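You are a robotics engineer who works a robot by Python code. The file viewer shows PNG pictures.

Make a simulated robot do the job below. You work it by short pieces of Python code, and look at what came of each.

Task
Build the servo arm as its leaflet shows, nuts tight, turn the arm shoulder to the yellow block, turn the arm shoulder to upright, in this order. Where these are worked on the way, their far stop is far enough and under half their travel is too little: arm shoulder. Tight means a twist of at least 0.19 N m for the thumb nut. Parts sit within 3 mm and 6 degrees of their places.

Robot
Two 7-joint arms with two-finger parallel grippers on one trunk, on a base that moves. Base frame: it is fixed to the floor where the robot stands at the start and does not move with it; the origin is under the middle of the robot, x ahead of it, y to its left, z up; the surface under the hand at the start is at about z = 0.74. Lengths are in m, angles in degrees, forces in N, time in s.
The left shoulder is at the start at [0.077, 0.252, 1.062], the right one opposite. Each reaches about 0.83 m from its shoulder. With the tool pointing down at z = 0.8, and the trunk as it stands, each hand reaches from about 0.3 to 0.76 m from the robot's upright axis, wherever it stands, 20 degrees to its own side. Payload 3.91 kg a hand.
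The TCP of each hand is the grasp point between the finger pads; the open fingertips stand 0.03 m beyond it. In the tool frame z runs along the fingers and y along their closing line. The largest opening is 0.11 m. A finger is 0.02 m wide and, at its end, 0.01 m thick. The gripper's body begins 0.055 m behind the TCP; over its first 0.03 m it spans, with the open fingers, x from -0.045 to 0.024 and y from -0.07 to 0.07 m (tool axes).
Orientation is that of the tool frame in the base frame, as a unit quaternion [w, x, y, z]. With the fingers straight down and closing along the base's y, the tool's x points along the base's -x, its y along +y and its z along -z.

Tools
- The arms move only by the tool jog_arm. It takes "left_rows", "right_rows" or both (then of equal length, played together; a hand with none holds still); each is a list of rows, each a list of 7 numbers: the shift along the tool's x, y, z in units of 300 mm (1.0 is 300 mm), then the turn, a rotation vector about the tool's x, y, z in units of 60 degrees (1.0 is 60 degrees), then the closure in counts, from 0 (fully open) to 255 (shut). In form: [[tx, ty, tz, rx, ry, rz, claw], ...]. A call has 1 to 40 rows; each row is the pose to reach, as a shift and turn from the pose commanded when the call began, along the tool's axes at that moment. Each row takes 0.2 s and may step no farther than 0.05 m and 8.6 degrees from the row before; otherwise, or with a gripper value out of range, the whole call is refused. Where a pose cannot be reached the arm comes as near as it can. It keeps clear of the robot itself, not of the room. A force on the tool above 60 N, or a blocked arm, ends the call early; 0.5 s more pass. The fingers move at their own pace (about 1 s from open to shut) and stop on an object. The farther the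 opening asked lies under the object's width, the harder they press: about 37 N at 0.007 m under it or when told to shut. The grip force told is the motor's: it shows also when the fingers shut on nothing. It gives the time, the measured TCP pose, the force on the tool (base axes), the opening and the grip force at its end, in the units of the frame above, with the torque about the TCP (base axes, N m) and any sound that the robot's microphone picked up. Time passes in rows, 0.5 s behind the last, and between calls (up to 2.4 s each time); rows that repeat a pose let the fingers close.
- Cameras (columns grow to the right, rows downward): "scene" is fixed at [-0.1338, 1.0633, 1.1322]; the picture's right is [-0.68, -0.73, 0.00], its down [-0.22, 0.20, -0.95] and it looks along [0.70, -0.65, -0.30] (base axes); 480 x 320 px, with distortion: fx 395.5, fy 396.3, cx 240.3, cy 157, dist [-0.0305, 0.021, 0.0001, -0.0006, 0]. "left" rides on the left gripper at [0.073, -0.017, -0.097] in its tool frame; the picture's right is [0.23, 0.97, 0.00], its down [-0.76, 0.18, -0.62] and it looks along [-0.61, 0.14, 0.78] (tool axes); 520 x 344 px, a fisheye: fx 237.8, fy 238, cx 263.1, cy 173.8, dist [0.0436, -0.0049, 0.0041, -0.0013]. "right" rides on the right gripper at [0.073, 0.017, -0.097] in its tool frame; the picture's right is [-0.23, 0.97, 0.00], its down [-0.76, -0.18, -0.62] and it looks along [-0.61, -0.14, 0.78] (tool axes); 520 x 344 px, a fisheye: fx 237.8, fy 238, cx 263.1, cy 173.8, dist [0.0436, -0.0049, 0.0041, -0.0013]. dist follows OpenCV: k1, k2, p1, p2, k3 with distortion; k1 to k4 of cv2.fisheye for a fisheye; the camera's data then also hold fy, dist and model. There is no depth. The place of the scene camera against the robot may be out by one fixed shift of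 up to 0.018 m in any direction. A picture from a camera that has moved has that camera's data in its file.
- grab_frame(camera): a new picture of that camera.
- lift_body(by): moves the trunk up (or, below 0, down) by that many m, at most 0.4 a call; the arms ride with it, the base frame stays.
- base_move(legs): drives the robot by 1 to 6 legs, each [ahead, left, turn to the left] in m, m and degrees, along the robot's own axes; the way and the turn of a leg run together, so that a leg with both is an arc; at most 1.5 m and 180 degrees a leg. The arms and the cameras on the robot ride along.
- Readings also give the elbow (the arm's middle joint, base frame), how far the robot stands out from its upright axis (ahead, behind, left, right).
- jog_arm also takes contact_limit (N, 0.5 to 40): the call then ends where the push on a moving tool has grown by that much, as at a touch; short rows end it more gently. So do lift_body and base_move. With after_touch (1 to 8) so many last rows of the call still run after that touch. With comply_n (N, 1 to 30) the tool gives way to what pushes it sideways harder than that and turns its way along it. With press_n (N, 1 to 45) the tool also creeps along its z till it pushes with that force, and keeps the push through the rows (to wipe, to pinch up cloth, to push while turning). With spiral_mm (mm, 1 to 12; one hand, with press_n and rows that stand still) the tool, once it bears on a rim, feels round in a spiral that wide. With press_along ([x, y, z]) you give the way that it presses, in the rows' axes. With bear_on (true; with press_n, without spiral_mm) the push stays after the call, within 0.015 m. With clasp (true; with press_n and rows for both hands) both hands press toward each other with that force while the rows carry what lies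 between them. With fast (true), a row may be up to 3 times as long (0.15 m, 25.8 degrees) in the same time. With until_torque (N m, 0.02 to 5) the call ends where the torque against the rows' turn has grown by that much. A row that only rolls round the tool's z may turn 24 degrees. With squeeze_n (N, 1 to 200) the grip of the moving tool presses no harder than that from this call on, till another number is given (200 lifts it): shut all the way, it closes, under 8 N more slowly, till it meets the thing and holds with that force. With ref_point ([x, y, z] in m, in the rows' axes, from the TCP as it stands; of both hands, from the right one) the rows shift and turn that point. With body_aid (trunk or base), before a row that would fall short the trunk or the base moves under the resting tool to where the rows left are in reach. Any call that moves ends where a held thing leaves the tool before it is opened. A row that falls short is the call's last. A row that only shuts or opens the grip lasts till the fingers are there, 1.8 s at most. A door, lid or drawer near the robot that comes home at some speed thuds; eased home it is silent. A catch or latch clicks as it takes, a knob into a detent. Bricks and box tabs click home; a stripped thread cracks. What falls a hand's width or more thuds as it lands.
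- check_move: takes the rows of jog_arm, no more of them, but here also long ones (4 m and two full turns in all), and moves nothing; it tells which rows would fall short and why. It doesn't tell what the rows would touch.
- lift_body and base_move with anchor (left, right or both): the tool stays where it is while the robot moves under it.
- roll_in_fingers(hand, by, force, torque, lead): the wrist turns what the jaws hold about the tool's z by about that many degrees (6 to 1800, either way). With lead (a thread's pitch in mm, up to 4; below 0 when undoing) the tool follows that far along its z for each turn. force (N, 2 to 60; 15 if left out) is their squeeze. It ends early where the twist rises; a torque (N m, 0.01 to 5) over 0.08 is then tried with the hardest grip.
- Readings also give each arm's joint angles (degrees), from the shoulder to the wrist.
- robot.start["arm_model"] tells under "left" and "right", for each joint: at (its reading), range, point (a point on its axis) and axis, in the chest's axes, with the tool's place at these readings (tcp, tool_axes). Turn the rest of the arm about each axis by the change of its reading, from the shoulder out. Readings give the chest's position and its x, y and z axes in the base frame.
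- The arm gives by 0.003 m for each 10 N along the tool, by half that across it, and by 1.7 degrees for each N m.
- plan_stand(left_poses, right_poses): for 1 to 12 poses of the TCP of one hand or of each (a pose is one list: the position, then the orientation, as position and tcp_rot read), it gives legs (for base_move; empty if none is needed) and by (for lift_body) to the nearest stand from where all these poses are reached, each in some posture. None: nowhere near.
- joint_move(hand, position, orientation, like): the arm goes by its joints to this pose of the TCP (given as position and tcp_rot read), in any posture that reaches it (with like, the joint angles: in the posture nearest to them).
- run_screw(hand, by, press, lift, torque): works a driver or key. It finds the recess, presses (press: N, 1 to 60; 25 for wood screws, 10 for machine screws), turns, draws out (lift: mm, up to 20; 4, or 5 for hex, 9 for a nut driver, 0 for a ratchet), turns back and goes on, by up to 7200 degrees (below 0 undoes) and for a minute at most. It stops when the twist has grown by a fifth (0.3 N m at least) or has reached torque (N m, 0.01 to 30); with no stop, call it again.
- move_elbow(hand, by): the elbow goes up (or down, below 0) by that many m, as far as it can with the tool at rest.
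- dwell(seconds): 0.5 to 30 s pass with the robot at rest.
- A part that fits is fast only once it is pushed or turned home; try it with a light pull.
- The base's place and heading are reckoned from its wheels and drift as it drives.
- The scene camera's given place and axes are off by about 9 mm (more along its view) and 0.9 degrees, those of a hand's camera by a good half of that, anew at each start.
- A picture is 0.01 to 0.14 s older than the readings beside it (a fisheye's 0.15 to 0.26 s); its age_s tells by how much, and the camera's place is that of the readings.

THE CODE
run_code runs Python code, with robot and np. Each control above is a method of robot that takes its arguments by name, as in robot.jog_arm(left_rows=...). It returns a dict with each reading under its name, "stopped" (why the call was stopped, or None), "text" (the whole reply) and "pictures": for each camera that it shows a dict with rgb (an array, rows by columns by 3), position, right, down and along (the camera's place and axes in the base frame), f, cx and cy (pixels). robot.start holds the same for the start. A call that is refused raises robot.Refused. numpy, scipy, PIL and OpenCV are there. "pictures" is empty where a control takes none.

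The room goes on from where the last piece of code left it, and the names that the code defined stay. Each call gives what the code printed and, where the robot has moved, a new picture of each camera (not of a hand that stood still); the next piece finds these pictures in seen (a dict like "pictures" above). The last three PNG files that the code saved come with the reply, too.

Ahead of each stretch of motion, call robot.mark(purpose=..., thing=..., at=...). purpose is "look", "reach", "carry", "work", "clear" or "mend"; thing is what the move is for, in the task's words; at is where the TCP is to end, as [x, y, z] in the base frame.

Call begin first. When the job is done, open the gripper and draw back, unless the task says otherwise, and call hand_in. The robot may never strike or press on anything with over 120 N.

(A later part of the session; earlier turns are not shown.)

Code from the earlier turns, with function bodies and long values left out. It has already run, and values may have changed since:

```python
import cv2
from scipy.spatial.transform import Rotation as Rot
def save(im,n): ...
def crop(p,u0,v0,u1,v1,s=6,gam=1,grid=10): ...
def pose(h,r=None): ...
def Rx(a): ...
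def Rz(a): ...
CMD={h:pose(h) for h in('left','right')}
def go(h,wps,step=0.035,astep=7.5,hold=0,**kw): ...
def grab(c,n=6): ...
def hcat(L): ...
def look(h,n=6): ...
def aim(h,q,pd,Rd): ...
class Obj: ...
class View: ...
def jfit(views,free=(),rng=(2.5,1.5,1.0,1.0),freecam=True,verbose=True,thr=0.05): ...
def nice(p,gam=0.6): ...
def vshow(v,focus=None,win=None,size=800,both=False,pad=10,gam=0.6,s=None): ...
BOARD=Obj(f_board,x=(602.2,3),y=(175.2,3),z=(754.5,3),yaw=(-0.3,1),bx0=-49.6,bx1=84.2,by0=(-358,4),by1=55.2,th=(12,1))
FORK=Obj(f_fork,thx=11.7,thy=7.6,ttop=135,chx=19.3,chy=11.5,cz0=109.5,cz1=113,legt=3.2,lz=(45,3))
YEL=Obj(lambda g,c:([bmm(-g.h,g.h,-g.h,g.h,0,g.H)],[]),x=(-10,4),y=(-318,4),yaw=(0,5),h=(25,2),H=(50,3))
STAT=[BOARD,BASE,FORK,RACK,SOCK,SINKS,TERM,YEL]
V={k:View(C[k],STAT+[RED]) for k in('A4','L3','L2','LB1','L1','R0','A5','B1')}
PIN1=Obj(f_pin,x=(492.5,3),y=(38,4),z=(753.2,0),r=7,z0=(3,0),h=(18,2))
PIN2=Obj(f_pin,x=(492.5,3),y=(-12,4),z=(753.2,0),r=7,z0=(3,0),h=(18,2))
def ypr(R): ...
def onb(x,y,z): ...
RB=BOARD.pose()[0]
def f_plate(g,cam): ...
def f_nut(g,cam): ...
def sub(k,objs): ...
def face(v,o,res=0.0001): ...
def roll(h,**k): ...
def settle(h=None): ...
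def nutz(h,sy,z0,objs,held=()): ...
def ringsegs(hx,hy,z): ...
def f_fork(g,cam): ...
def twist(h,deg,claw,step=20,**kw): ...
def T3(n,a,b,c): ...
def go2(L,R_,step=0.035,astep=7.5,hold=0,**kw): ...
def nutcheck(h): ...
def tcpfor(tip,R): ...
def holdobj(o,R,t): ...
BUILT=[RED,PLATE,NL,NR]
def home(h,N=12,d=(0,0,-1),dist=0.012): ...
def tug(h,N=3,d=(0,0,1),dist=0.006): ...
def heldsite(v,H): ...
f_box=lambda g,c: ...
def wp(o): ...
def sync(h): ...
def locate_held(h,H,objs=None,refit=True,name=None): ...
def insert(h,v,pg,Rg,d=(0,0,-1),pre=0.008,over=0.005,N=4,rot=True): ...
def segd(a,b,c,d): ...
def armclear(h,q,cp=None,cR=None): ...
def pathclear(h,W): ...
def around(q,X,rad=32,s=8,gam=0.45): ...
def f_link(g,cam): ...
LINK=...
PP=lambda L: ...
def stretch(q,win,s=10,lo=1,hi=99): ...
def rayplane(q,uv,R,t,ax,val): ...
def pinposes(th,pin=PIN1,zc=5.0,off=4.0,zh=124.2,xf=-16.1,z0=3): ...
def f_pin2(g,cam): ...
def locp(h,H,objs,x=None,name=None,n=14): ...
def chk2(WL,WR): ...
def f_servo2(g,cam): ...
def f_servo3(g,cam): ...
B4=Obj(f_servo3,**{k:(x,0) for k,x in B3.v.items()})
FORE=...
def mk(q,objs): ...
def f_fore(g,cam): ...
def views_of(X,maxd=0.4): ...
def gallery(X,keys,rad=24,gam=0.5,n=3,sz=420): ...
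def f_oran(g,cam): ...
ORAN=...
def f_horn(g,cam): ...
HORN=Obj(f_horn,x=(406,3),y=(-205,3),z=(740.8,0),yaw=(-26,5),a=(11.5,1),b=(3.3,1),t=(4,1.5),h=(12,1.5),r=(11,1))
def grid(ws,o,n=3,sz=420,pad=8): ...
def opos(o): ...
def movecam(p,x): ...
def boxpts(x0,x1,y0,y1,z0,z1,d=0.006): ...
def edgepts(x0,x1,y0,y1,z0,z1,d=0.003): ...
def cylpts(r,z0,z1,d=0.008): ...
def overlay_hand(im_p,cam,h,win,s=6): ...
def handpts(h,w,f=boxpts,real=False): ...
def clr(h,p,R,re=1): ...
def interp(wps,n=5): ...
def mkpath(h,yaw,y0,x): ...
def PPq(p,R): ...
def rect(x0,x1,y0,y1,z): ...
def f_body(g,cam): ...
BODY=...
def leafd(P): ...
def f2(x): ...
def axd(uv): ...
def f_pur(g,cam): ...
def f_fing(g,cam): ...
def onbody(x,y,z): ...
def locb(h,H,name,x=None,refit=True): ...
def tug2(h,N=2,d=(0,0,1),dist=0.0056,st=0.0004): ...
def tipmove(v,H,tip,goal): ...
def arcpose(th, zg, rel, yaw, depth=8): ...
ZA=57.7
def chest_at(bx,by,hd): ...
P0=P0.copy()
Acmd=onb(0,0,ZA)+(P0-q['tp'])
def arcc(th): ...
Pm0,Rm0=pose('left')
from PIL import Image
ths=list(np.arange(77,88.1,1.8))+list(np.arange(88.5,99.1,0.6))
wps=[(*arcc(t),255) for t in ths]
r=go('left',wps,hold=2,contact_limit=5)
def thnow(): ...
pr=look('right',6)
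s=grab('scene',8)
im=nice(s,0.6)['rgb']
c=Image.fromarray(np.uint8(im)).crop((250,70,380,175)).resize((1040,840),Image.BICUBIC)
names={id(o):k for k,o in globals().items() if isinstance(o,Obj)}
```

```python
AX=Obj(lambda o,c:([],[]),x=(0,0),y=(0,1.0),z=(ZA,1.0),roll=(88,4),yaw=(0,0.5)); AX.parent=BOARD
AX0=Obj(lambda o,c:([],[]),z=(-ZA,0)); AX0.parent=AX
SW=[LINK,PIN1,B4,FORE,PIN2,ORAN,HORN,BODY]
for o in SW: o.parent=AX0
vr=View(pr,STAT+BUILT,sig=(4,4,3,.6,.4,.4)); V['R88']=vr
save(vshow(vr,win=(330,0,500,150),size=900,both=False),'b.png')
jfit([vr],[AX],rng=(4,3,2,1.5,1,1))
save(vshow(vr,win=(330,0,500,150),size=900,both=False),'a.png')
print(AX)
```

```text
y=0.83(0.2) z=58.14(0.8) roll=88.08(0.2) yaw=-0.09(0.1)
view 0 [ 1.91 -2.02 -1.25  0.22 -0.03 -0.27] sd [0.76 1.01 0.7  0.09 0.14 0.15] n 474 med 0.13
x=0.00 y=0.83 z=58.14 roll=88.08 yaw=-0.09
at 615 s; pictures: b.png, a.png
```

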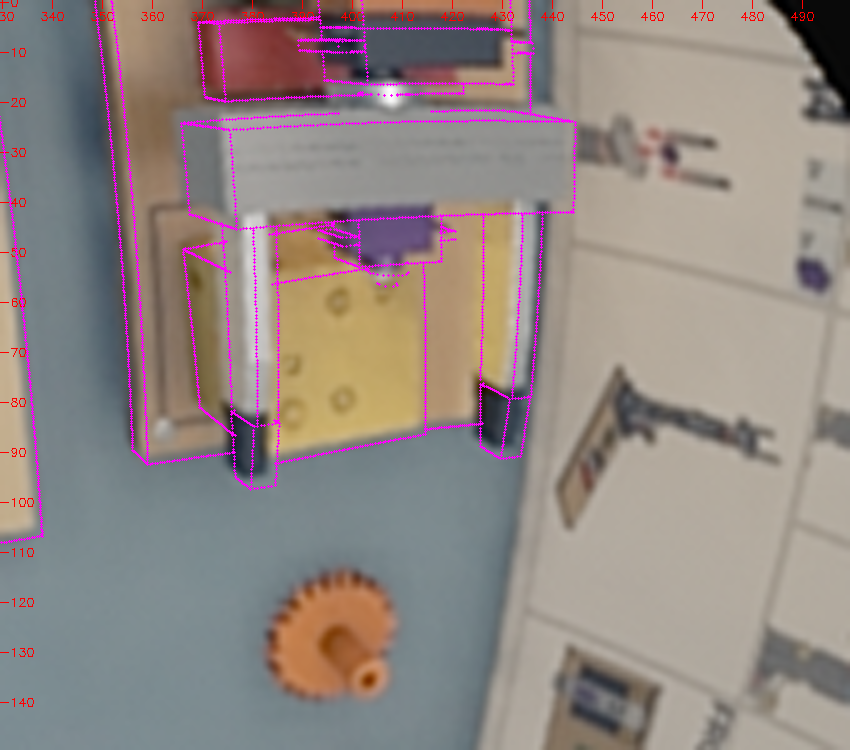

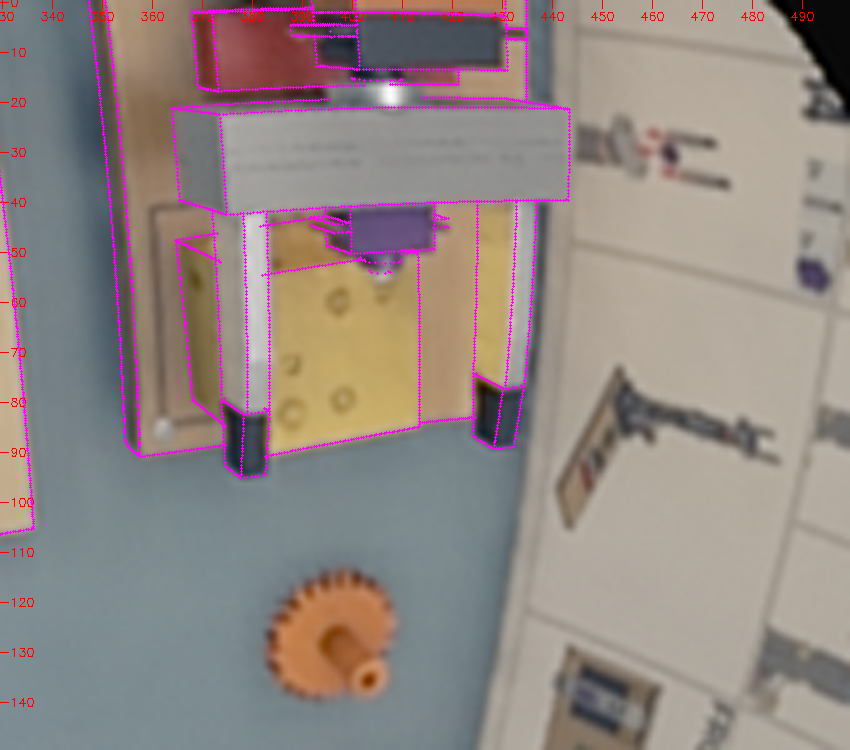

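```python
P1,R1=CMD['left']; P1=P1.copy(); R1=R1.copy()
A1=Acmd+(Pm0-P0); rel=np.array([-0.0007,-0.0010,0])
def arc1(d,k=1):
    Q=RB@Rx(d)@RB.T
    return A1+Q@(P1-A1)+rel*k,Q@R1
ds=np.arange(0.5,10.1,0.5)
wps=[(*arc1(d,min(1,d/1.0)),255) for d in ds]
robot.mark(purpose='work', thing='arm shoulder', at=[float(x) for x in arc1(5)[0]])
r=go('left',wps,hold=2,contact_limit=5)
print(thnow())
pr=look('right',6); vr=View(pr,STAT+BUILT,x=vr.x,sig=(4,4,3,.6,.4,.4)); V['R90']=vr
AX.set(roll=(thnow()[0],3),y=(0.8,0.5),z=(ZA,0.5))
jfit([vr],[AX],rng=(4,3,2,1.5,1,1))
save(vshow(vr,win=(340,0,470,120),size=700,both=True),'a.png')
s=grab('scene',8); im=nice(s,0.6)['rgb']
c=Image.fromarray(np.uint8(im)).crop((250,70,380,175)).resize((1040,840),Image.BICUBIC); c.save('b.png')
```

```text
t 615.7 stopped: stopped in row 3 (left hand): the force on the tool changed by as much as was asked; the commanded pose now lies on the row's line, as far along as the tool got | p [0.5985 0.0614 0.837 ] z [ 0.004  0.412 -0.911] y [ 1.    -0.008  0.001] F [-1.8, -2.4, 0.2] M [0.06, 0.03, 0.04] w 0.0435 gf 11.4 q [83.7, -2.9, -83.4, 60.1, 60.5, -107.8, -7.5]
   > left joints allow a turn about the tool's z of: [160.0, -180.0]
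   > stopped in row 3 (left hand): the force on the tool changed by as much as was asked; the commanded pose now lies on the row's line, as far along as the tool got
(np.float64(87.8954583453511), np.float64(0.002342011966538493), array([89.20422807, -0.55585404,  0.04963209]))
   y=0.86(0.2) z=57.75(0.5) roll=87.99(0.1) yaw=-0.08(0.1)
view 0 [ 2.08 -1.72 -0.87  0.22 -0.01 -0.31] sd [0.75 0.95 0.68 0.08 0.13 0.15] n 476 med 0.13
at 616 s; pictures: scene, a.png, b.png
```

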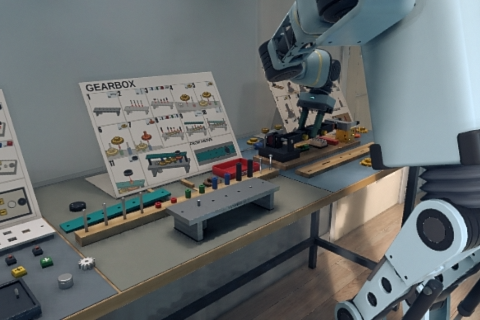

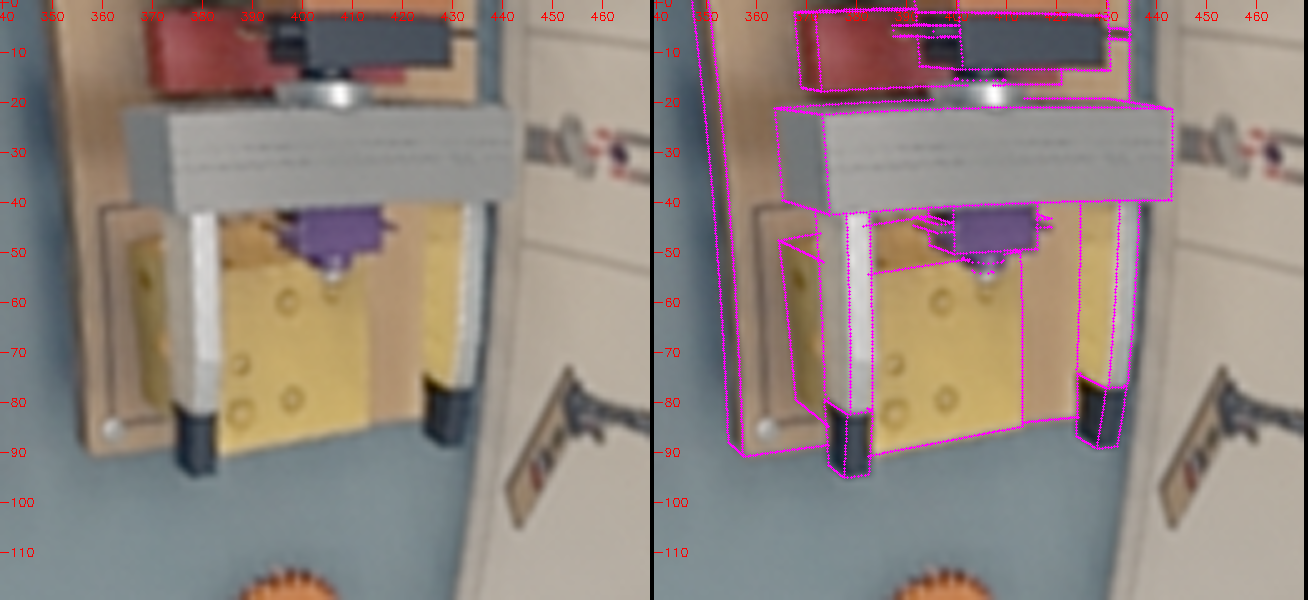

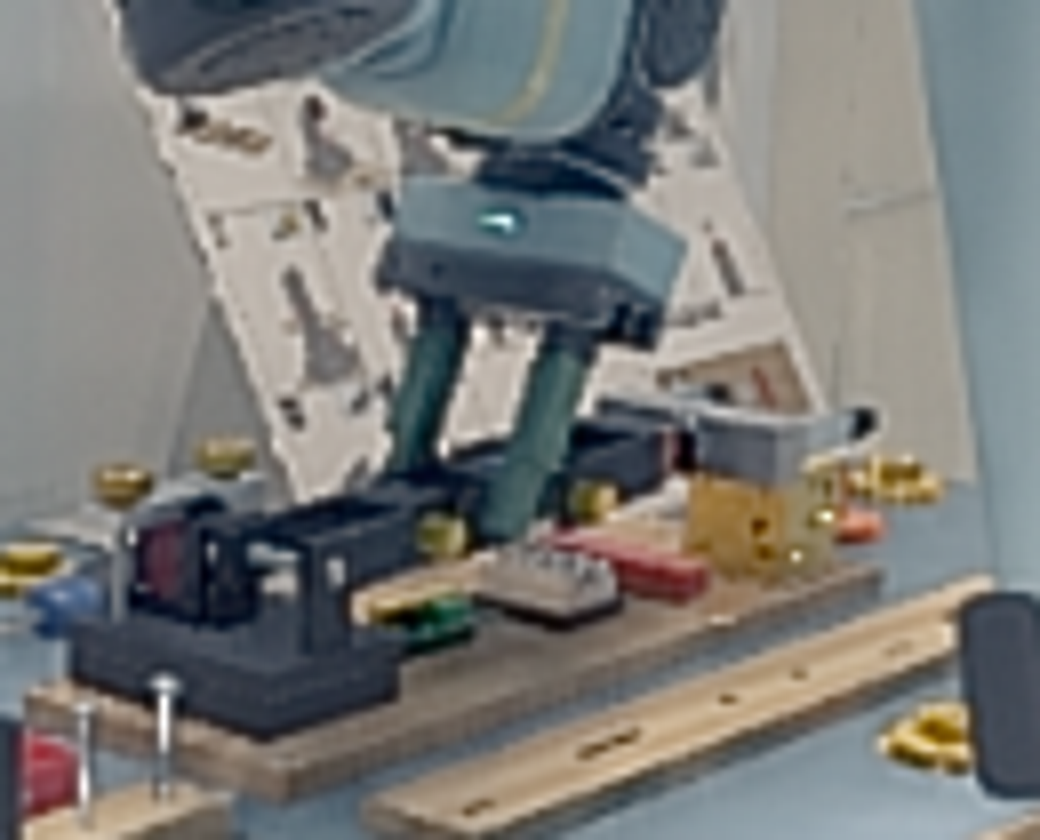

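```python
FORK.parent=AX0
pl=look('left',6); vl=View(pl,STAT+BUILT,x=V['L49'].x,sig=(3,3,3,.5,.4,.4)); V['L88']=vl
AX.set(roll=(88,0.3),y=(0.0,1.0),z=(ZA,1.0))
jfit([vl,vr],[AX],rng=(4,3,2,1.5,1,1))
ql=vl.q; Rl,tl=AX0.pose()
print('TCP in link frame now',Rl.T@(ql['tp']-tl)*1e3, ypr(Rl.T@ql['tR']))
q49=V['L49'].q; Rb,tb=BOARD.pose()
print('TCP in link frame at grip',Rb.T@(q49['tp']-tb)*1e3, ypr(Rb.T@q49['tR']))
save(vshow(vl,win=(110,0,420,260),size=900),'a.png')
```

```text
y=0.85(0.1) z=59.18(0.2) roll=88.01(0.1) yaw=-0.25(0.0)
view 0 [ 3.94 -0.09 -0.12 -0.04 -0.08  0.05] sd [0.16 0.17 0.08 0.04 0.05 0.06] n 1001 med 0.28
view 1 [ 1.15 -2.24 -0.72  0.24 -0.14 -0.21] sd [0.6  0.65 0.63 0.08 0.11 0.11] n 462 med 0.13
TCP in link frame now [  0.26541925  18.75583942 172.04499367] [ 89.81  63.72 179.67]
TCP in link frame at grip [  0.06283454  19.98211157 171.53829846] [ 89.59  64.84 179.48]
at 616 s; pictures: a.png
```

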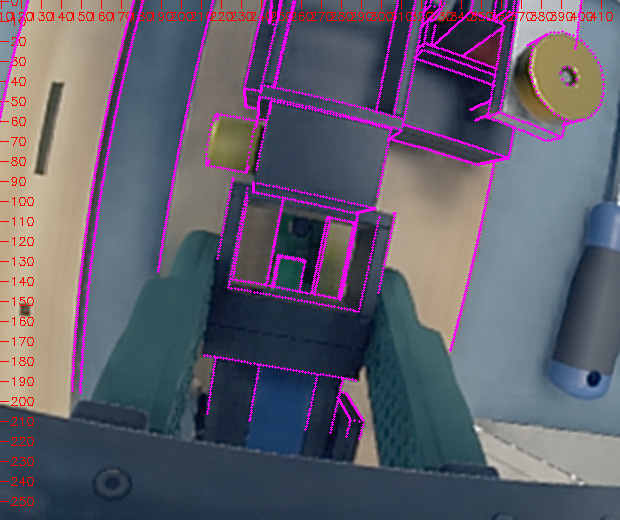

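```python
P2,R2=CMD['left']; P2=P2.copy(); R2=R2.copy()
Pf=Pm0+np.array([0.0002,-0.0012,0.0005]); Rf=RB@Rx(1.1)@RB.T@Rm0
def arcb(th):
    Q=RB@Rx(th)@RB.T
    return A1+Q@(Pf-A1),Q@Rf
res=P2-arcb(88)[0]; rv=Rot.from_matrix(R2@arcb(88)[1].T).as_rotvec(); print(res*1e3,np.degrees(rv))
ths=[87,85]+list(np.arange(82,6,-3))+[4.5,2.5,1,0]
wps=[(arcb(t)[0]+res*t/88,Rot.from_rotvec(rv*t/88).as_matrix()@arcb(t)[1],255) for t in ths]; print(len(wps))
robot.mark(purpose='work', thing='arm shoulder', at=[float(x) for x in Pf])
r=go('left',wps,hold=2,contact_limit=12)
print(thnow(), r.get('left_mean force'))
pl=look('left',6); vl=View(pl,STAT+BUILT,x=V['L49'].x,sig=(3,3,3,.5,.4,.4)); V['L00']=vl
AX.set(roll=(thnow()[0],2),y=(0.0,0.2),z=(ZA,0.2),yaw=(0,0.2))
jfit([vl],[AX],rng=(4,3,2,1.5,1,1))
save(vshow(vl,win=(110,0,420,260),size=900),'a.png')
s=grab('scene',8); im=nice(s,0.6)['rgb']
c=Image.fromarray(np.uint8(im)).crop((230,20,380,175)).resize((900,930),Image.BICUBIC); c.save('b.png')
```

```text
[ 0.02297518 -1.70461446  1.87675385] [ 0.1049454  -0.24908897 -0.1821326 ]
32
t 616.8 stopped: stopped in row 3 (left hand): the force on the tool changed by as much as was asked; the commanded pose now lies on the row's line, as far along as the tool got | p [0.5991 0.0625 0.8381] z [ 0.004  0.383 -0.924] y [ 1.    -0.005  0.002] F [-0.6, -0.9, 1.2] M [-0.11, -0.2, -0.1] w 0.0435 gf 11.3 q [84.6, -1.3, -85.0, 62.4, 62.9, -105.7, -6.0]
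   > left joints allow a turn about the tool's z of: [170.0, -180.0]
   > stopped in row 3 (left hand): the force on the tool changed by as much as was asked; the commanded pose now lies on the row's line, as far along as the tool got
(np.float64(87.25655341858679), np.float64(0.0015034032163345756), array([87.39376715, -0.4524381 ,  0.2028258 ])) None
   y=-0.02(0.1) z=57.78(0.2) roll=86.43(0.1) yaw=-0.43(0.1)
view 0 [ 1.18 -1.24 -0.06  0.07 -0.2   0.06] sd [0.19 0.17 0.08 0.05 0.05 0.06] n 1033 med 0.34
at 617 s; pictures: scene, a.png, b.png
```

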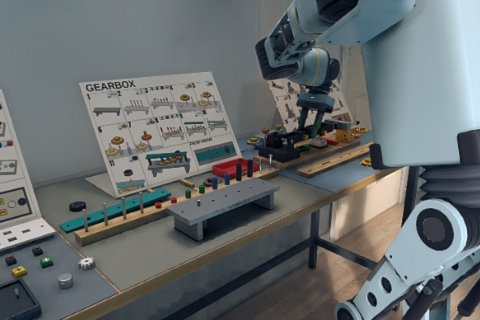

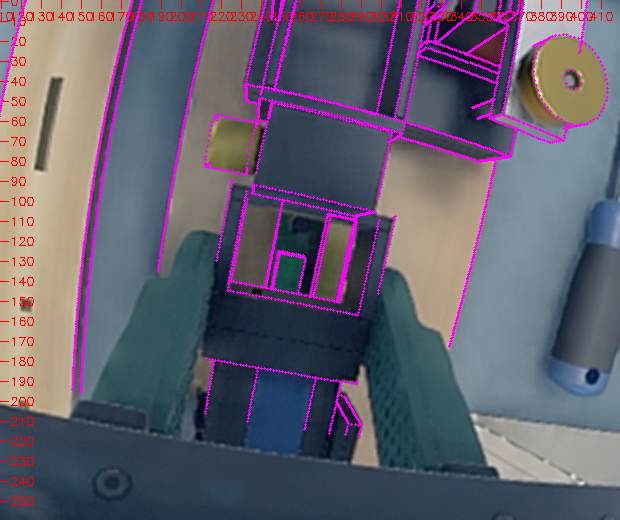

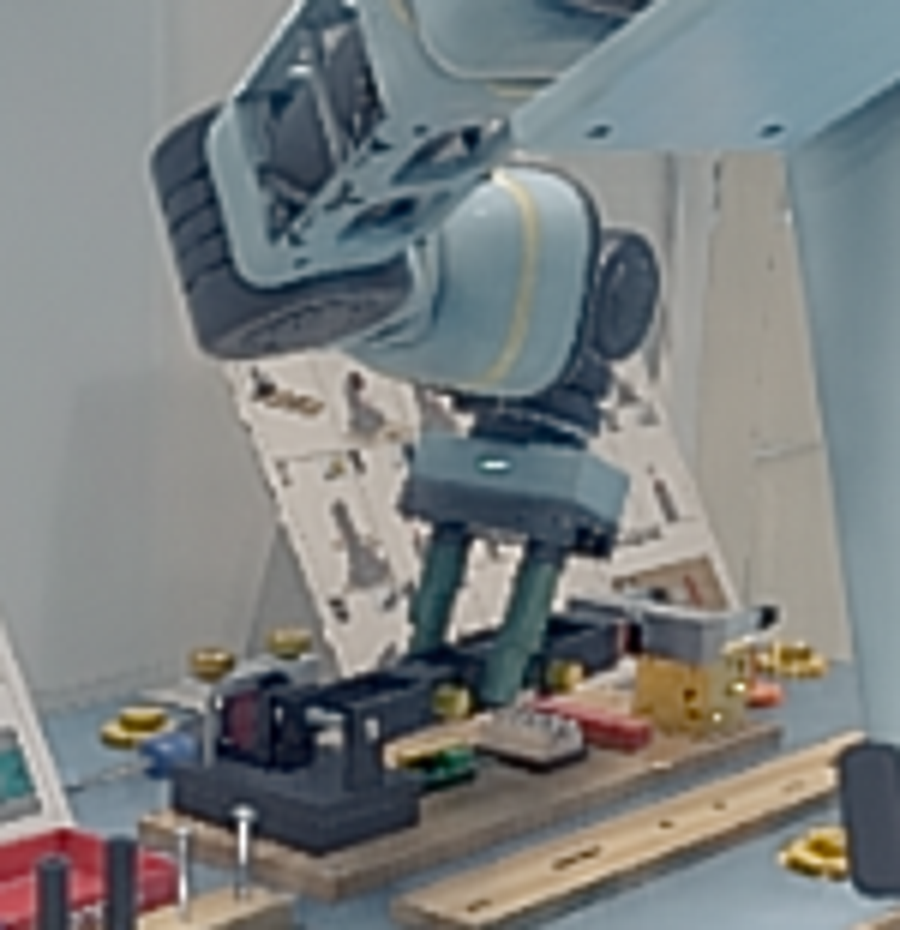

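```python
P1,R1=CMD['left']; P1=P1.copy(); R1=R1.copy()
rel=np.array([-0.0005,-0.0012,0])
ds=np.arange(0.6,11.5,0.6)
wps=[(*arc1(d,min(1,d/2.0)),255) for d in ds]; print(len(wps))
robot.mark(purpose='work', thing='arm shoulder', at=[float(x) for x in arc1(4)[0]])
r=go('left',wps,hold=2,contact_limit=10)
print(thnow())
pr=look('right',6); vr=View(pr,STAT+BUILT,x=vr.x,sig=(4,4,3,.6,.4,.4)); V['R91']=vr
AX.set(roll=(thnow()[0],3),y=(0.8,0.5),z=(ZA,0.5),yaw=(0,0.3))
jfit([vr],[AX],rng=(4,3,2,1.5,1,1))
save(vshow(vr,win=(340,0,470,120),size=700,both=True),'a.png')
s=grab('scene',8); im=nice(s,0.6)['rgb']
c=Image.fromarray(np.uint8(im)).crop((250,70,380,175)).resize((1040,840),Image.BICUBIC); c.save('b.png')
```

```text
19
t 619.0 stopped: stopped in row 8 (left hand): the force on the tool changed by as much as was asked; the commanded pose now lies on the row's line, as far along as the tool got | p [0.5984 0.0614 0.8345] z [ 0.005  0.438 -0.899] y [ 1.    -0.009  0.001] F [-1.8, 0.3, 1.5] M [-0.05, -0.21, 0.03] w 0.0435 gf 11.8 q [84.8, -4.5, -86.2, 56.8, 62.5, -107.0, -8.0]
   > left joints allow a turn about the tool's z of: [160.0, -180.0]
   > heard: pop
   > stopped in row 8 (left hand): the force on the tool changed by as much as was asked; the commanded pose now lies on the row's line, as far along as the tool got
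(np.float64(89.0884707035698), np.float64(0.0018451171040693992), array([90.87348852, -0.61144131, -0.02881271]))
   y=0.73(0.2) z=57.42(0.5) roll=88.47(0.2) yaw=-0.34(0.1)
view 0 [ 3.84 -3.65  2.05  0.48  0.51  0.18] sd [0.69 1.06 0.68 0.1  0.12 0.16] n 460 med 0.14
at 619 s; pictures: scene, left, a.png, b.png
```

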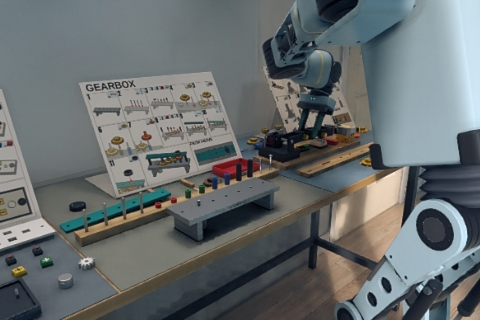

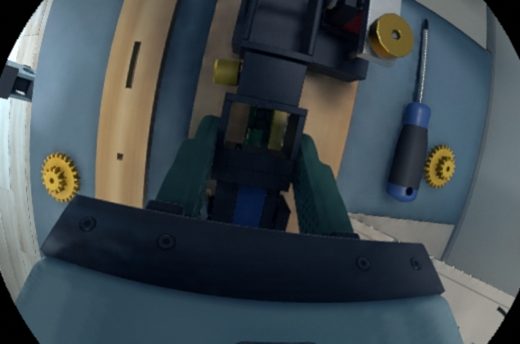

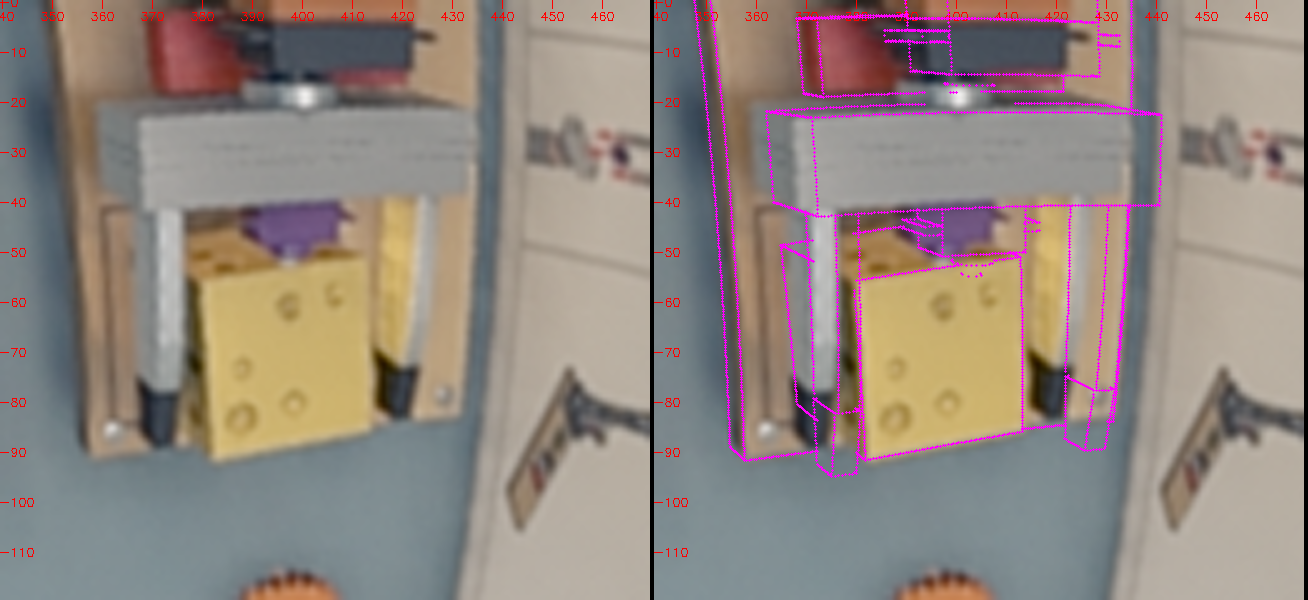

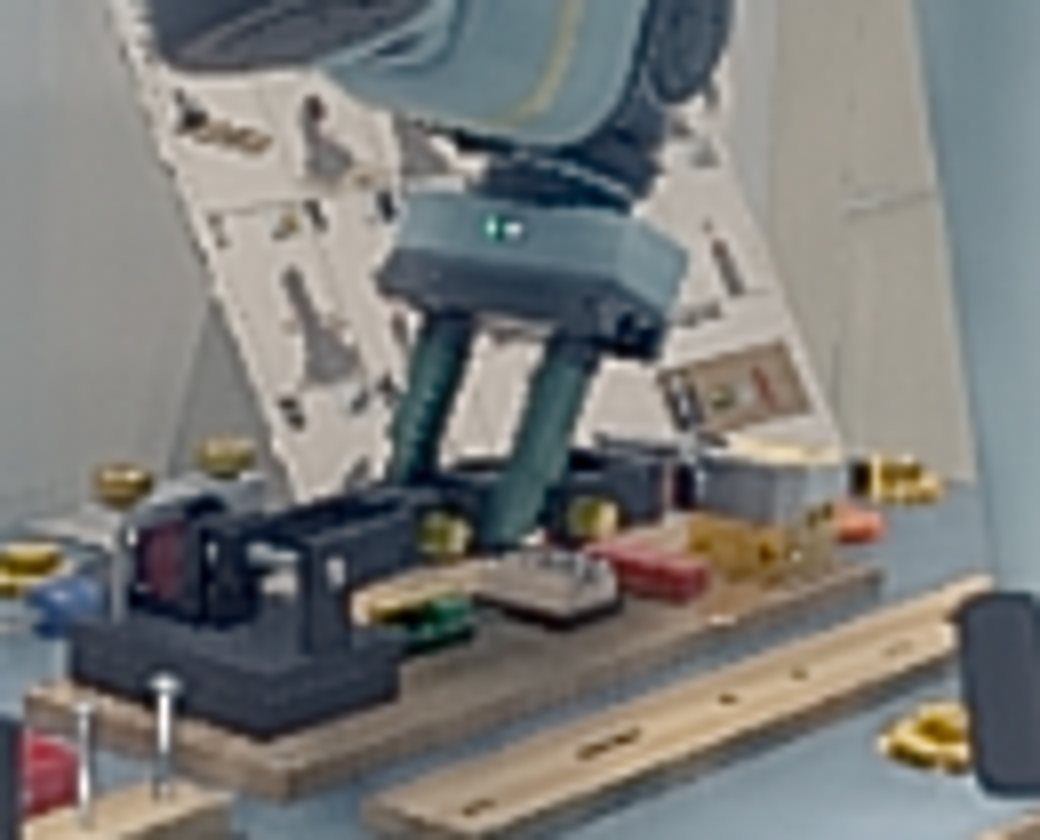

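```python
pl=look('left',10); PL_pop=pl
a=crop(nice(V['L88'].p,0.5),190,0,340,230,s=4); b=crop(nice(pl,0.5),190,0,340,230,s=4)
save(hcat([a,b]),'a.png')
s=grab('scene',16); S_pop=s
save(crop(nice(s,0.5),262,110,368,170,s=12),'b.png')
print(r['text'])
```

```text
time: 619.0
left_position: [0.5984, 0.0614, 0.8345]
left_tcp_rot: [-0.158, 0.692, 0.686, 0.16]
left_ft_force: [-1.8, 0.3, 1.5]
left_moment: [-0.05, -0.21, 0.03]
left_gripper_width: 0.0435
left_finger_force: 11.8
left_joint angles: [84.8, -4.5, -86.2, 56.8, 62.5, -107.0, -8.0]
left_elbow: [0.534, 0.2726, 1.061]
right_position: [0.4124, -0.12, 0.9915]
right_tcp_rot: [0.003, 0.706, 0.708, 0.0]
right_ft_force: [0.1, 0.0, 0.2]
right_moment: [-0.04, -0.01, 0.01]
right_gripper_width: 0.0304
right_finger_force: 0.1
right_joint angles: [119.0, 53.4, -104.4, 130.2, -90.5, 81.3, -34.4]
right_elbow: [0.2163, -0.3512, 1.2272]
left joints allow a turn about the tool's z of: [160.0, -180.0]
trunk travel left (down, up): [-0.456, 0.058]
robot x, y, heading: [0.1436, 0.2085, -20.4]
stands out: [0.563, 0.28, 0.311, 0.571]
chest position: [0.1658, 0.2012, 1.2062]
chest axes: [[0.8832, -0.3277, -0.3354], [0.3478, 0.9376, 0.0], [0.3145, -0.1167, 0.9421]]
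heard: pop
stopped in row 8 (left hand): the force on the tool changed by as much as was asked; the commanded pose now lies on the row's line, as far along as the tool got
at 619 s; pictures: a.png, b.png
```

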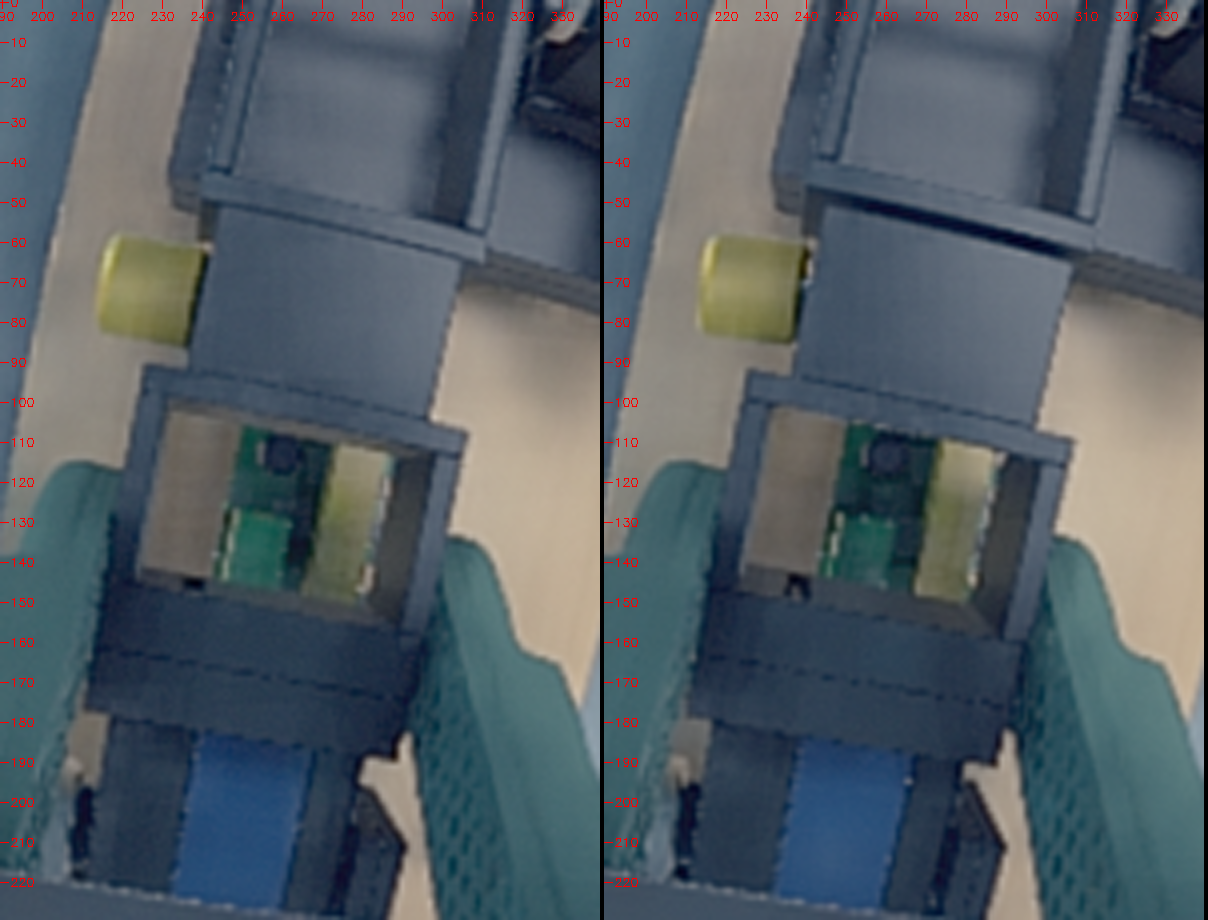

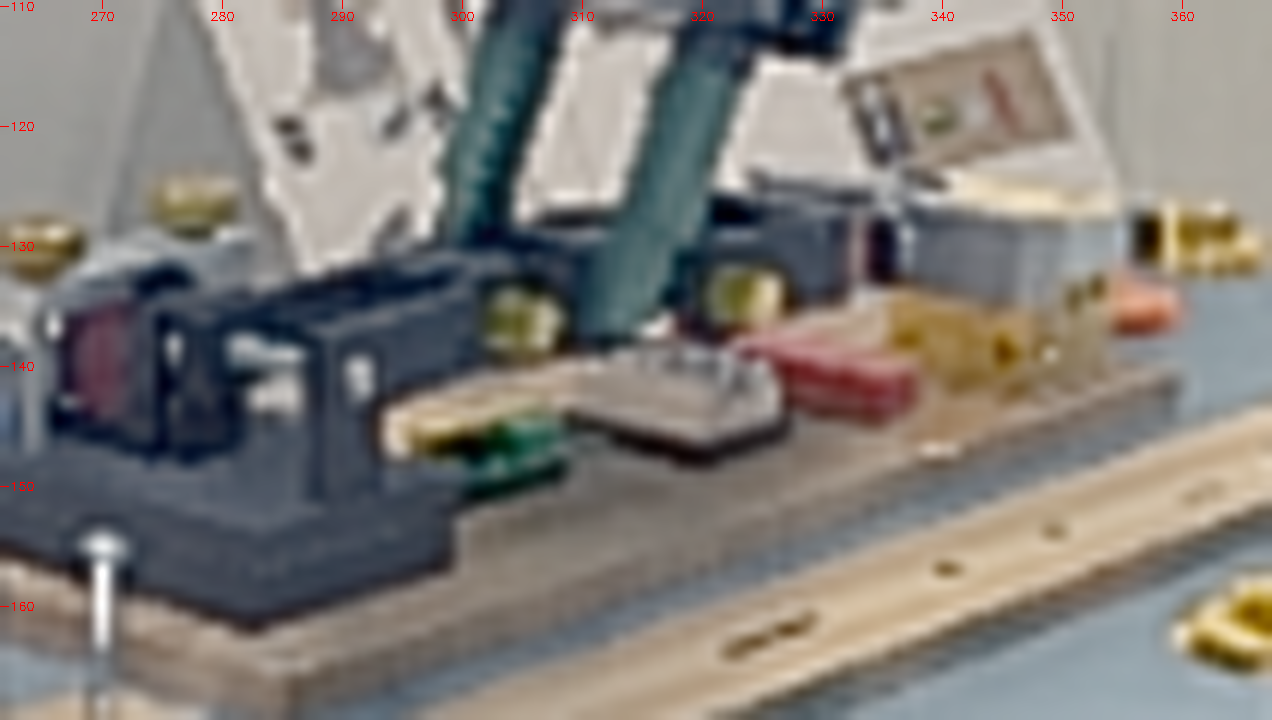

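```python
import linecache
ks=sorted([k for k in linecache.cache if k.startswith('code')],key=lambda k:int(k[4:]))
print(len(ks),ks[:3],ks[-3:])
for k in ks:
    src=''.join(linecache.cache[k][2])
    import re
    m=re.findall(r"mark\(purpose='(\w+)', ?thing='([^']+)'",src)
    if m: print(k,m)
```

```text
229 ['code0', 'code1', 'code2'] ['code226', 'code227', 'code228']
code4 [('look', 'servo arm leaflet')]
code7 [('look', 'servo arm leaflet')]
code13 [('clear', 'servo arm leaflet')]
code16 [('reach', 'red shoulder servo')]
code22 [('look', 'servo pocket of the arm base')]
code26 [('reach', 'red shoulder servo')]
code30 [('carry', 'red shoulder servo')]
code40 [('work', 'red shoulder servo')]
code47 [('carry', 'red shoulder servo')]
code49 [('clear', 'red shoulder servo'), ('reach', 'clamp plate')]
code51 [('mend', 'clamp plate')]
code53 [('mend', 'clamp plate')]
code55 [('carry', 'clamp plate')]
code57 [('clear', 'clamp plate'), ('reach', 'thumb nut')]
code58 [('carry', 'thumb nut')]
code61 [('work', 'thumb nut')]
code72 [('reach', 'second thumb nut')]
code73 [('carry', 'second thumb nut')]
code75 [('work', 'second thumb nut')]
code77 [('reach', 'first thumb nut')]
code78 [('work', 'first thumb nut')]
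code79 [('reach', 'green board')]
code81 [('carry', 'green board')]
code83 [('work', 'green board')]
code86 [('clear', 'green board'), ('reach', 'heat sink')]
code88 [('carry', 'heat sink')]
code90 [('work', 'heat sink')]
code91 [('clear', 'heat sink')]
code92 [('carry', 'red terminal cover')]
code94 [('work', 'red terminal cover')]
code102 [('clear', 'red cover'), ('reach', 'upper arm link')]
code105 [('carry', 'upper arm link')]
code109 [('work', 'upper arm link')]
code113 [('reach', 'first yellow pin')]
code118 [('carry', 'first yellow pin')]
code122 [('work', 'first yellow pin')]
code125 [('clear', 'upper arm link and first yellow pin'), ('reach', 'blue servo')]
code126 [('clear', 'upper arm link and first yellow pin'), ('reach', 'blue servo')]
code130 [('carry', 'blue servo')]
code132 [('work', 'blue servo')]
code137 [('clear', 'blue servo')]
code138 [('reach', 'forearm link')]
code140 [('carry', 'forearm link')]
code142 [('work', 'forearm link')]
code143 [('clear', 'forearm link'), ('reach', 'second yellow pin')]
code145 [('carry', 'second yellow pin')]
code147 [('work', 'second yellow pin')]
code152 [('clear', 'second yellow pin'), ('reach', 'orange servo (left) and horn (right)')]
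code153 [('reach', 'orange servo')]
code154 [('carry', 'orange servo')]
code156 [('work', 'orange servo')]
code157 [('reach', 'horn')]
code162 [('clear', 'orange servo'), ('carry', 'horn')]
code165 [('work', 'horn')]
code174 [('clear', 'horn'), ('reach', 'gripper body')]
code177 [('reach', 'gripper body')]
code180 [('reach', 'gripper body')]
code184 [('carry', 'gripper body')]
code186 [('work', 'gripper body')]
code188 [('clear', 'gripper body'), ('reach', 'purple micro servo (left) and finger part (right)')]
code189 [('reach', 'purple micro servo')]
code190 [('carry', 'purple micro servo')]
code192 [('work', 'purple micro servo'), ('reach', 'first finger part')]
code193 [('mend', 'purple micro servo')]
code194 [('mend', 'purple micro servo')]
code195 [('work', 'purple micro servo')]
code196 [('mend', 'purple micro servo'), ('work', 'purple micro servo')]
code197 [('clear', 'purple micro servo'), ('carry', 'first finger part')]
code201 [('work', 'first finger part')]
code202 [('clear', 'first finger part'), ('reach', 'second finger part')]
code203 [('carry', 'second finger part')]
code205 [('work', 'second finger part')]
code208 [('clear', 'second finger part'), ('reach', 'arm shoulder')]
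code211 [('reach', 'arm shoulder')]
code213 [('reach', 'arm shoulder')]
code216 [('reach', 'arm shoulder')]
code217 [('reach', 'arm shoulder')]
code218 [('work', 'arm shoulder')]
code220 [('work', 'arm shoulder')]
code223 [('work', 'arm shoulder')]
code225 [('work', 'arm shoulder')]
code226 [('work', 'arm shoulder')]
at 619 s; pictures: none, as the robot has not moved
```

```python
LK=Obj(lambda o,c:([],[]),x=(0,1),y=(0,1.5),z=(124.3,1.5),roll=(6,3),pitch=(0,1.5),yaw=(0,1.5)); LK.parent=AX0
LK0=Obj(lambda o,c:([],[]),z=(-124.3,0)); LK0.parent=LK
for o in [LINK,B4,FORE,PIN2,ORAN,HORN,BODY,PIN1]: o.parent=LK0
AX.set(roll=(88,0.7),y=(0.8,0.5),z=(ZA+0.7,0.7),yaw=(0,0.2))
pr=look('right',12)
vl=View(PL_pop,STAT+BUILT,x=V['L88'].x,sig=(3,3,3,.5,.4,.4)); vr=View(pr,STAT+BUILT,x=V['R90'].x,sig=(1.5,1.5,1.5,.3,.2,.2))
V['Lp']=vl; V['Rp']=vr
jfit([vl,vr],[AX,LK],rng=(4,3,2,1.5,1,1))
save(vshow(vl,win=(190,0,340,230),size=900,both=True,gam=0.5),'a.png')
save(vshow(vr,win=(340,0,470,120),size=700,both=True),'b.png')
ql=vl.q; Rl,tl=LK0.pose()
print('TCP in link frame now',Rl.T@(ql['tp']-tl)*1e3, ypr(Rl.T@ql['tR']))
```

```text
y=0.56(0.2) z=58.50(0.3) roll=87.58(0.4) yaw=0.03(0.1)
   x=-0.03(0.1) y=0.39(0.4) z=125.23(0.2) roll=6.15(0.4) pitch=-0.14(0.1) yaw=-0.57(0.2)
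view 0 [ 3.02  1.07 -0.5  -0.12  0.09 -0.26] sd [0.17 0.18 0.08 0.04 0.05 0.06] n 1025 med 0.27
view 1 [ 2.22 -2.44 -1.64  0.23  0.03 -0.17] sd [0.54 0.64 0.56 0.08 0.1  0.11] n 503 med 0.15
TCP in link frame now [  0.1294027   19.32845201 170.18052603] [ 90.18  67.98 179.64]
at 619 s; pictures: a.png, b.png
```

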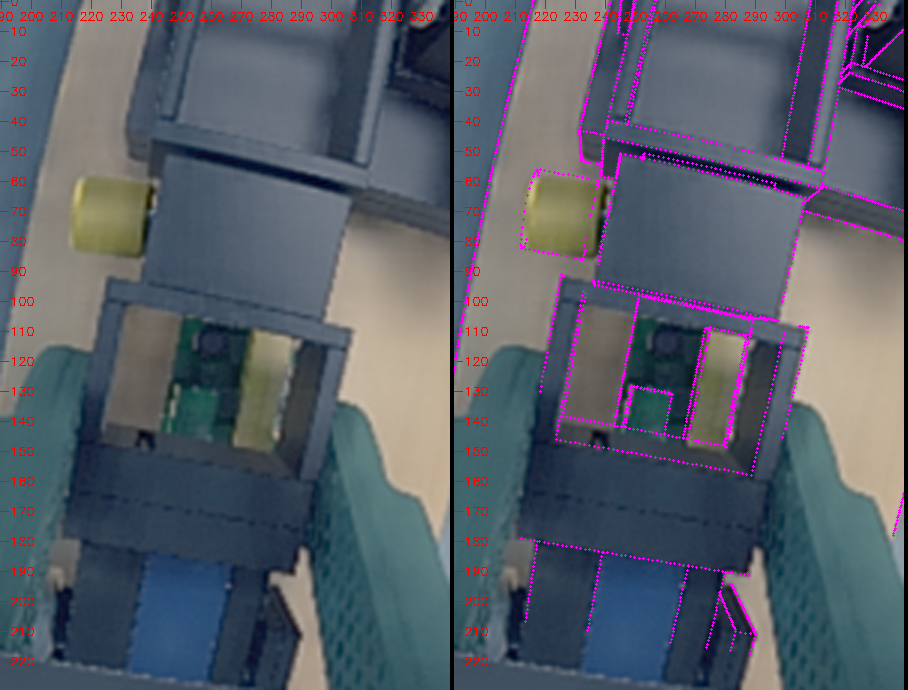

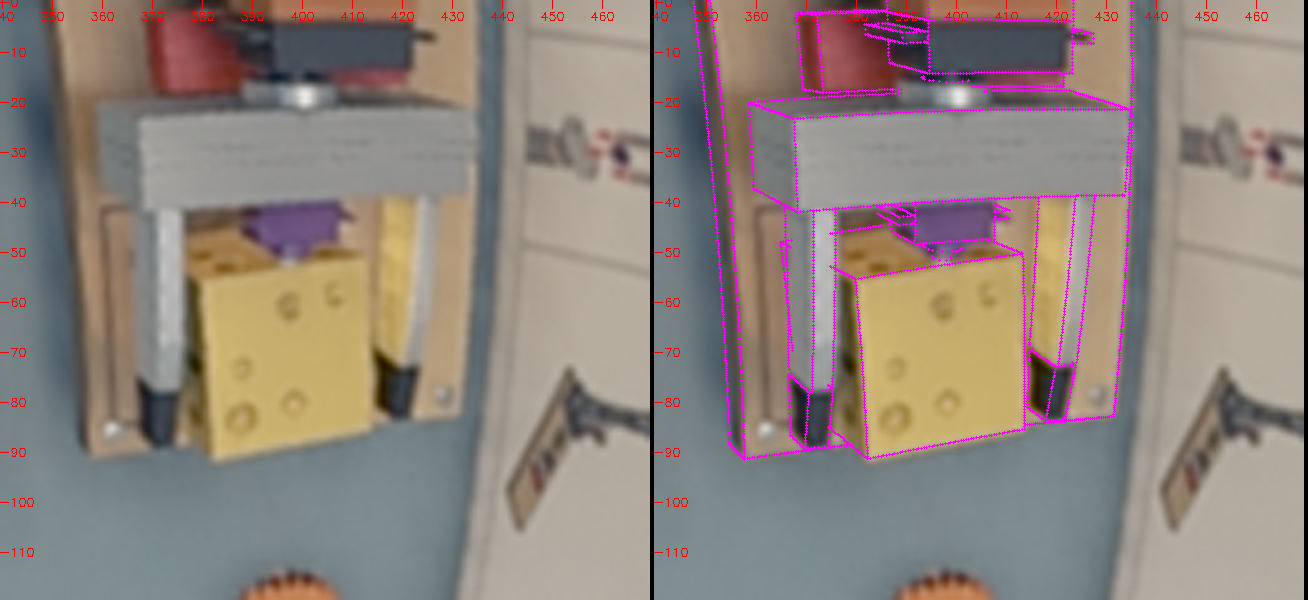

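```python
Ra,ta=AX0.pose(); tl_=Rl.T@(ql['tp']-tl); Rl_=Rl.T@ql['tR']
pin=ta+Ra@np.array([0,0,0.1243])
Qc=RB@Rx(0.25)@RB.T
pd=pin+Qc@(ta+Ra@tl_-pin); Rd=Qc@Ra@Rl_
print((pd-ql['tp'])*1e3, np.degrees(Rot.from_matrix(Rd@ql['tR'].T).as_rotvec()))
pa,Rr=aim('left',ql,pd,Rd)
pc,Rc=CMD['left']
Rr=RB@Rx(-5.9)@RB.T@Rc
robot.mark(purpose='mend', thing='upper arm link', at=[float(x) for x in pa])
r=go('left',[(pc,Rc,255)],squeeze_n=24)
r=go('left',[(pa,Rr,255)],step=0.001,astep=1.0,hold=2)
print(r.get('left_mean force'))
def fitall(name,AXsd=0.3):
    global vl,vr,ql,pl,pr
    pl=look('left',10); pr=look('right',10)
    vl=View(pl,STAT+BUILT,x=vl.x,sig=(2,2,2,.4,.3,.3)); vr=View(pr,STAT+BUILT,x=V['R90'].x,sig=(1.5,1.5,1.5,.3,.2,.2)); V['L'+name]=vl; V['R'+name]=vr
    jfit([vl,vr],[AX,LK],rng=(4,3,2,1.5,1,1)); ql=vl.q; Rl,tl=LK0.pose()
    print('TCP in link frame',Rl.T@(ql['tp']-tl)*1e3, ypr(Rl.T@ql['tR']))
    save(vshow(vl,win=(190,0,340,230),size=900,both=True,gam=0.5),'a.png')
    save(vshow(vr,win=(340,0,470,120),size=700,both=True),'b.png')
LK.set(x=(0,1),y=(0,1),z=(124.8,1.5),roll=(1,3),pitch=(0,1),yaw=(0,1)); AX.set(roll=(88,0.5))
fitall('p2')
```

```text
[0.0054634  2.83527514 4.32106316] [-5.90378407 -0.54247716  0.18933891]
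t 620.0 stopped: None | p [0.5984 0.0614 0.8345] z [ 0.005  0.436 -0.9  ] y [ 1.    -0.009  0.001] F [0.3, 2.0, 0.2] M [-0.04, -0.16, -0.09] w 0.0434 gf 21.8 q [84.7, -4.5, -86.2, 56.9, 62.5, -107.0, -7.9]
   > left joints allow a turn about the tool's z of: [160.0, -180.0]
t 621.7 stopped: None | p [0.5986 0.0626 0.8366] z [ 0.001  0.353 -0.935] y [ 1.    -0.007 -0.001] F [-0.3, -1.0, -1.4] M [0.27, 0.01, -0.07] w 0.0435 gf 21.8 q [84.1, -0.2, -84.0, 64.1, 62.5, -104.7, -5.9]
   > left joints allow a turn about the tool's z of: [170.0, -180.0]
[0.99, -1.36, -2.01]
   y=0.62(0.1) z=58.87(0.3) roll=87.79(0.4) yaw=-0.01(0.1)
   x=-0.02(0.1) y=0.33(0.3) z=125.16(0.1) roll=1.10(0.4) pitch=0.02(0.1) yaw=-0.55(0.2)
view 0 [ 3.26  0.02 -0.31  0.14  0.16 -0.11] sd [0.17 0.17 0.09 0.04 0.05 0.06] n 955 med 0.28
view 1 [ 1.41 -2.77 -1.57  0.25 -0.13 -0.16] sd [0.61 0.58 0.57 0.07 0.11 0.1 ] n 518 med 0.13
TCP in link frame [  0.19945626  19.07297859 170.01826374] [ 90.17  68.43 179.83]
at 622 s; pictures: scene, left, a.png, b.png
```

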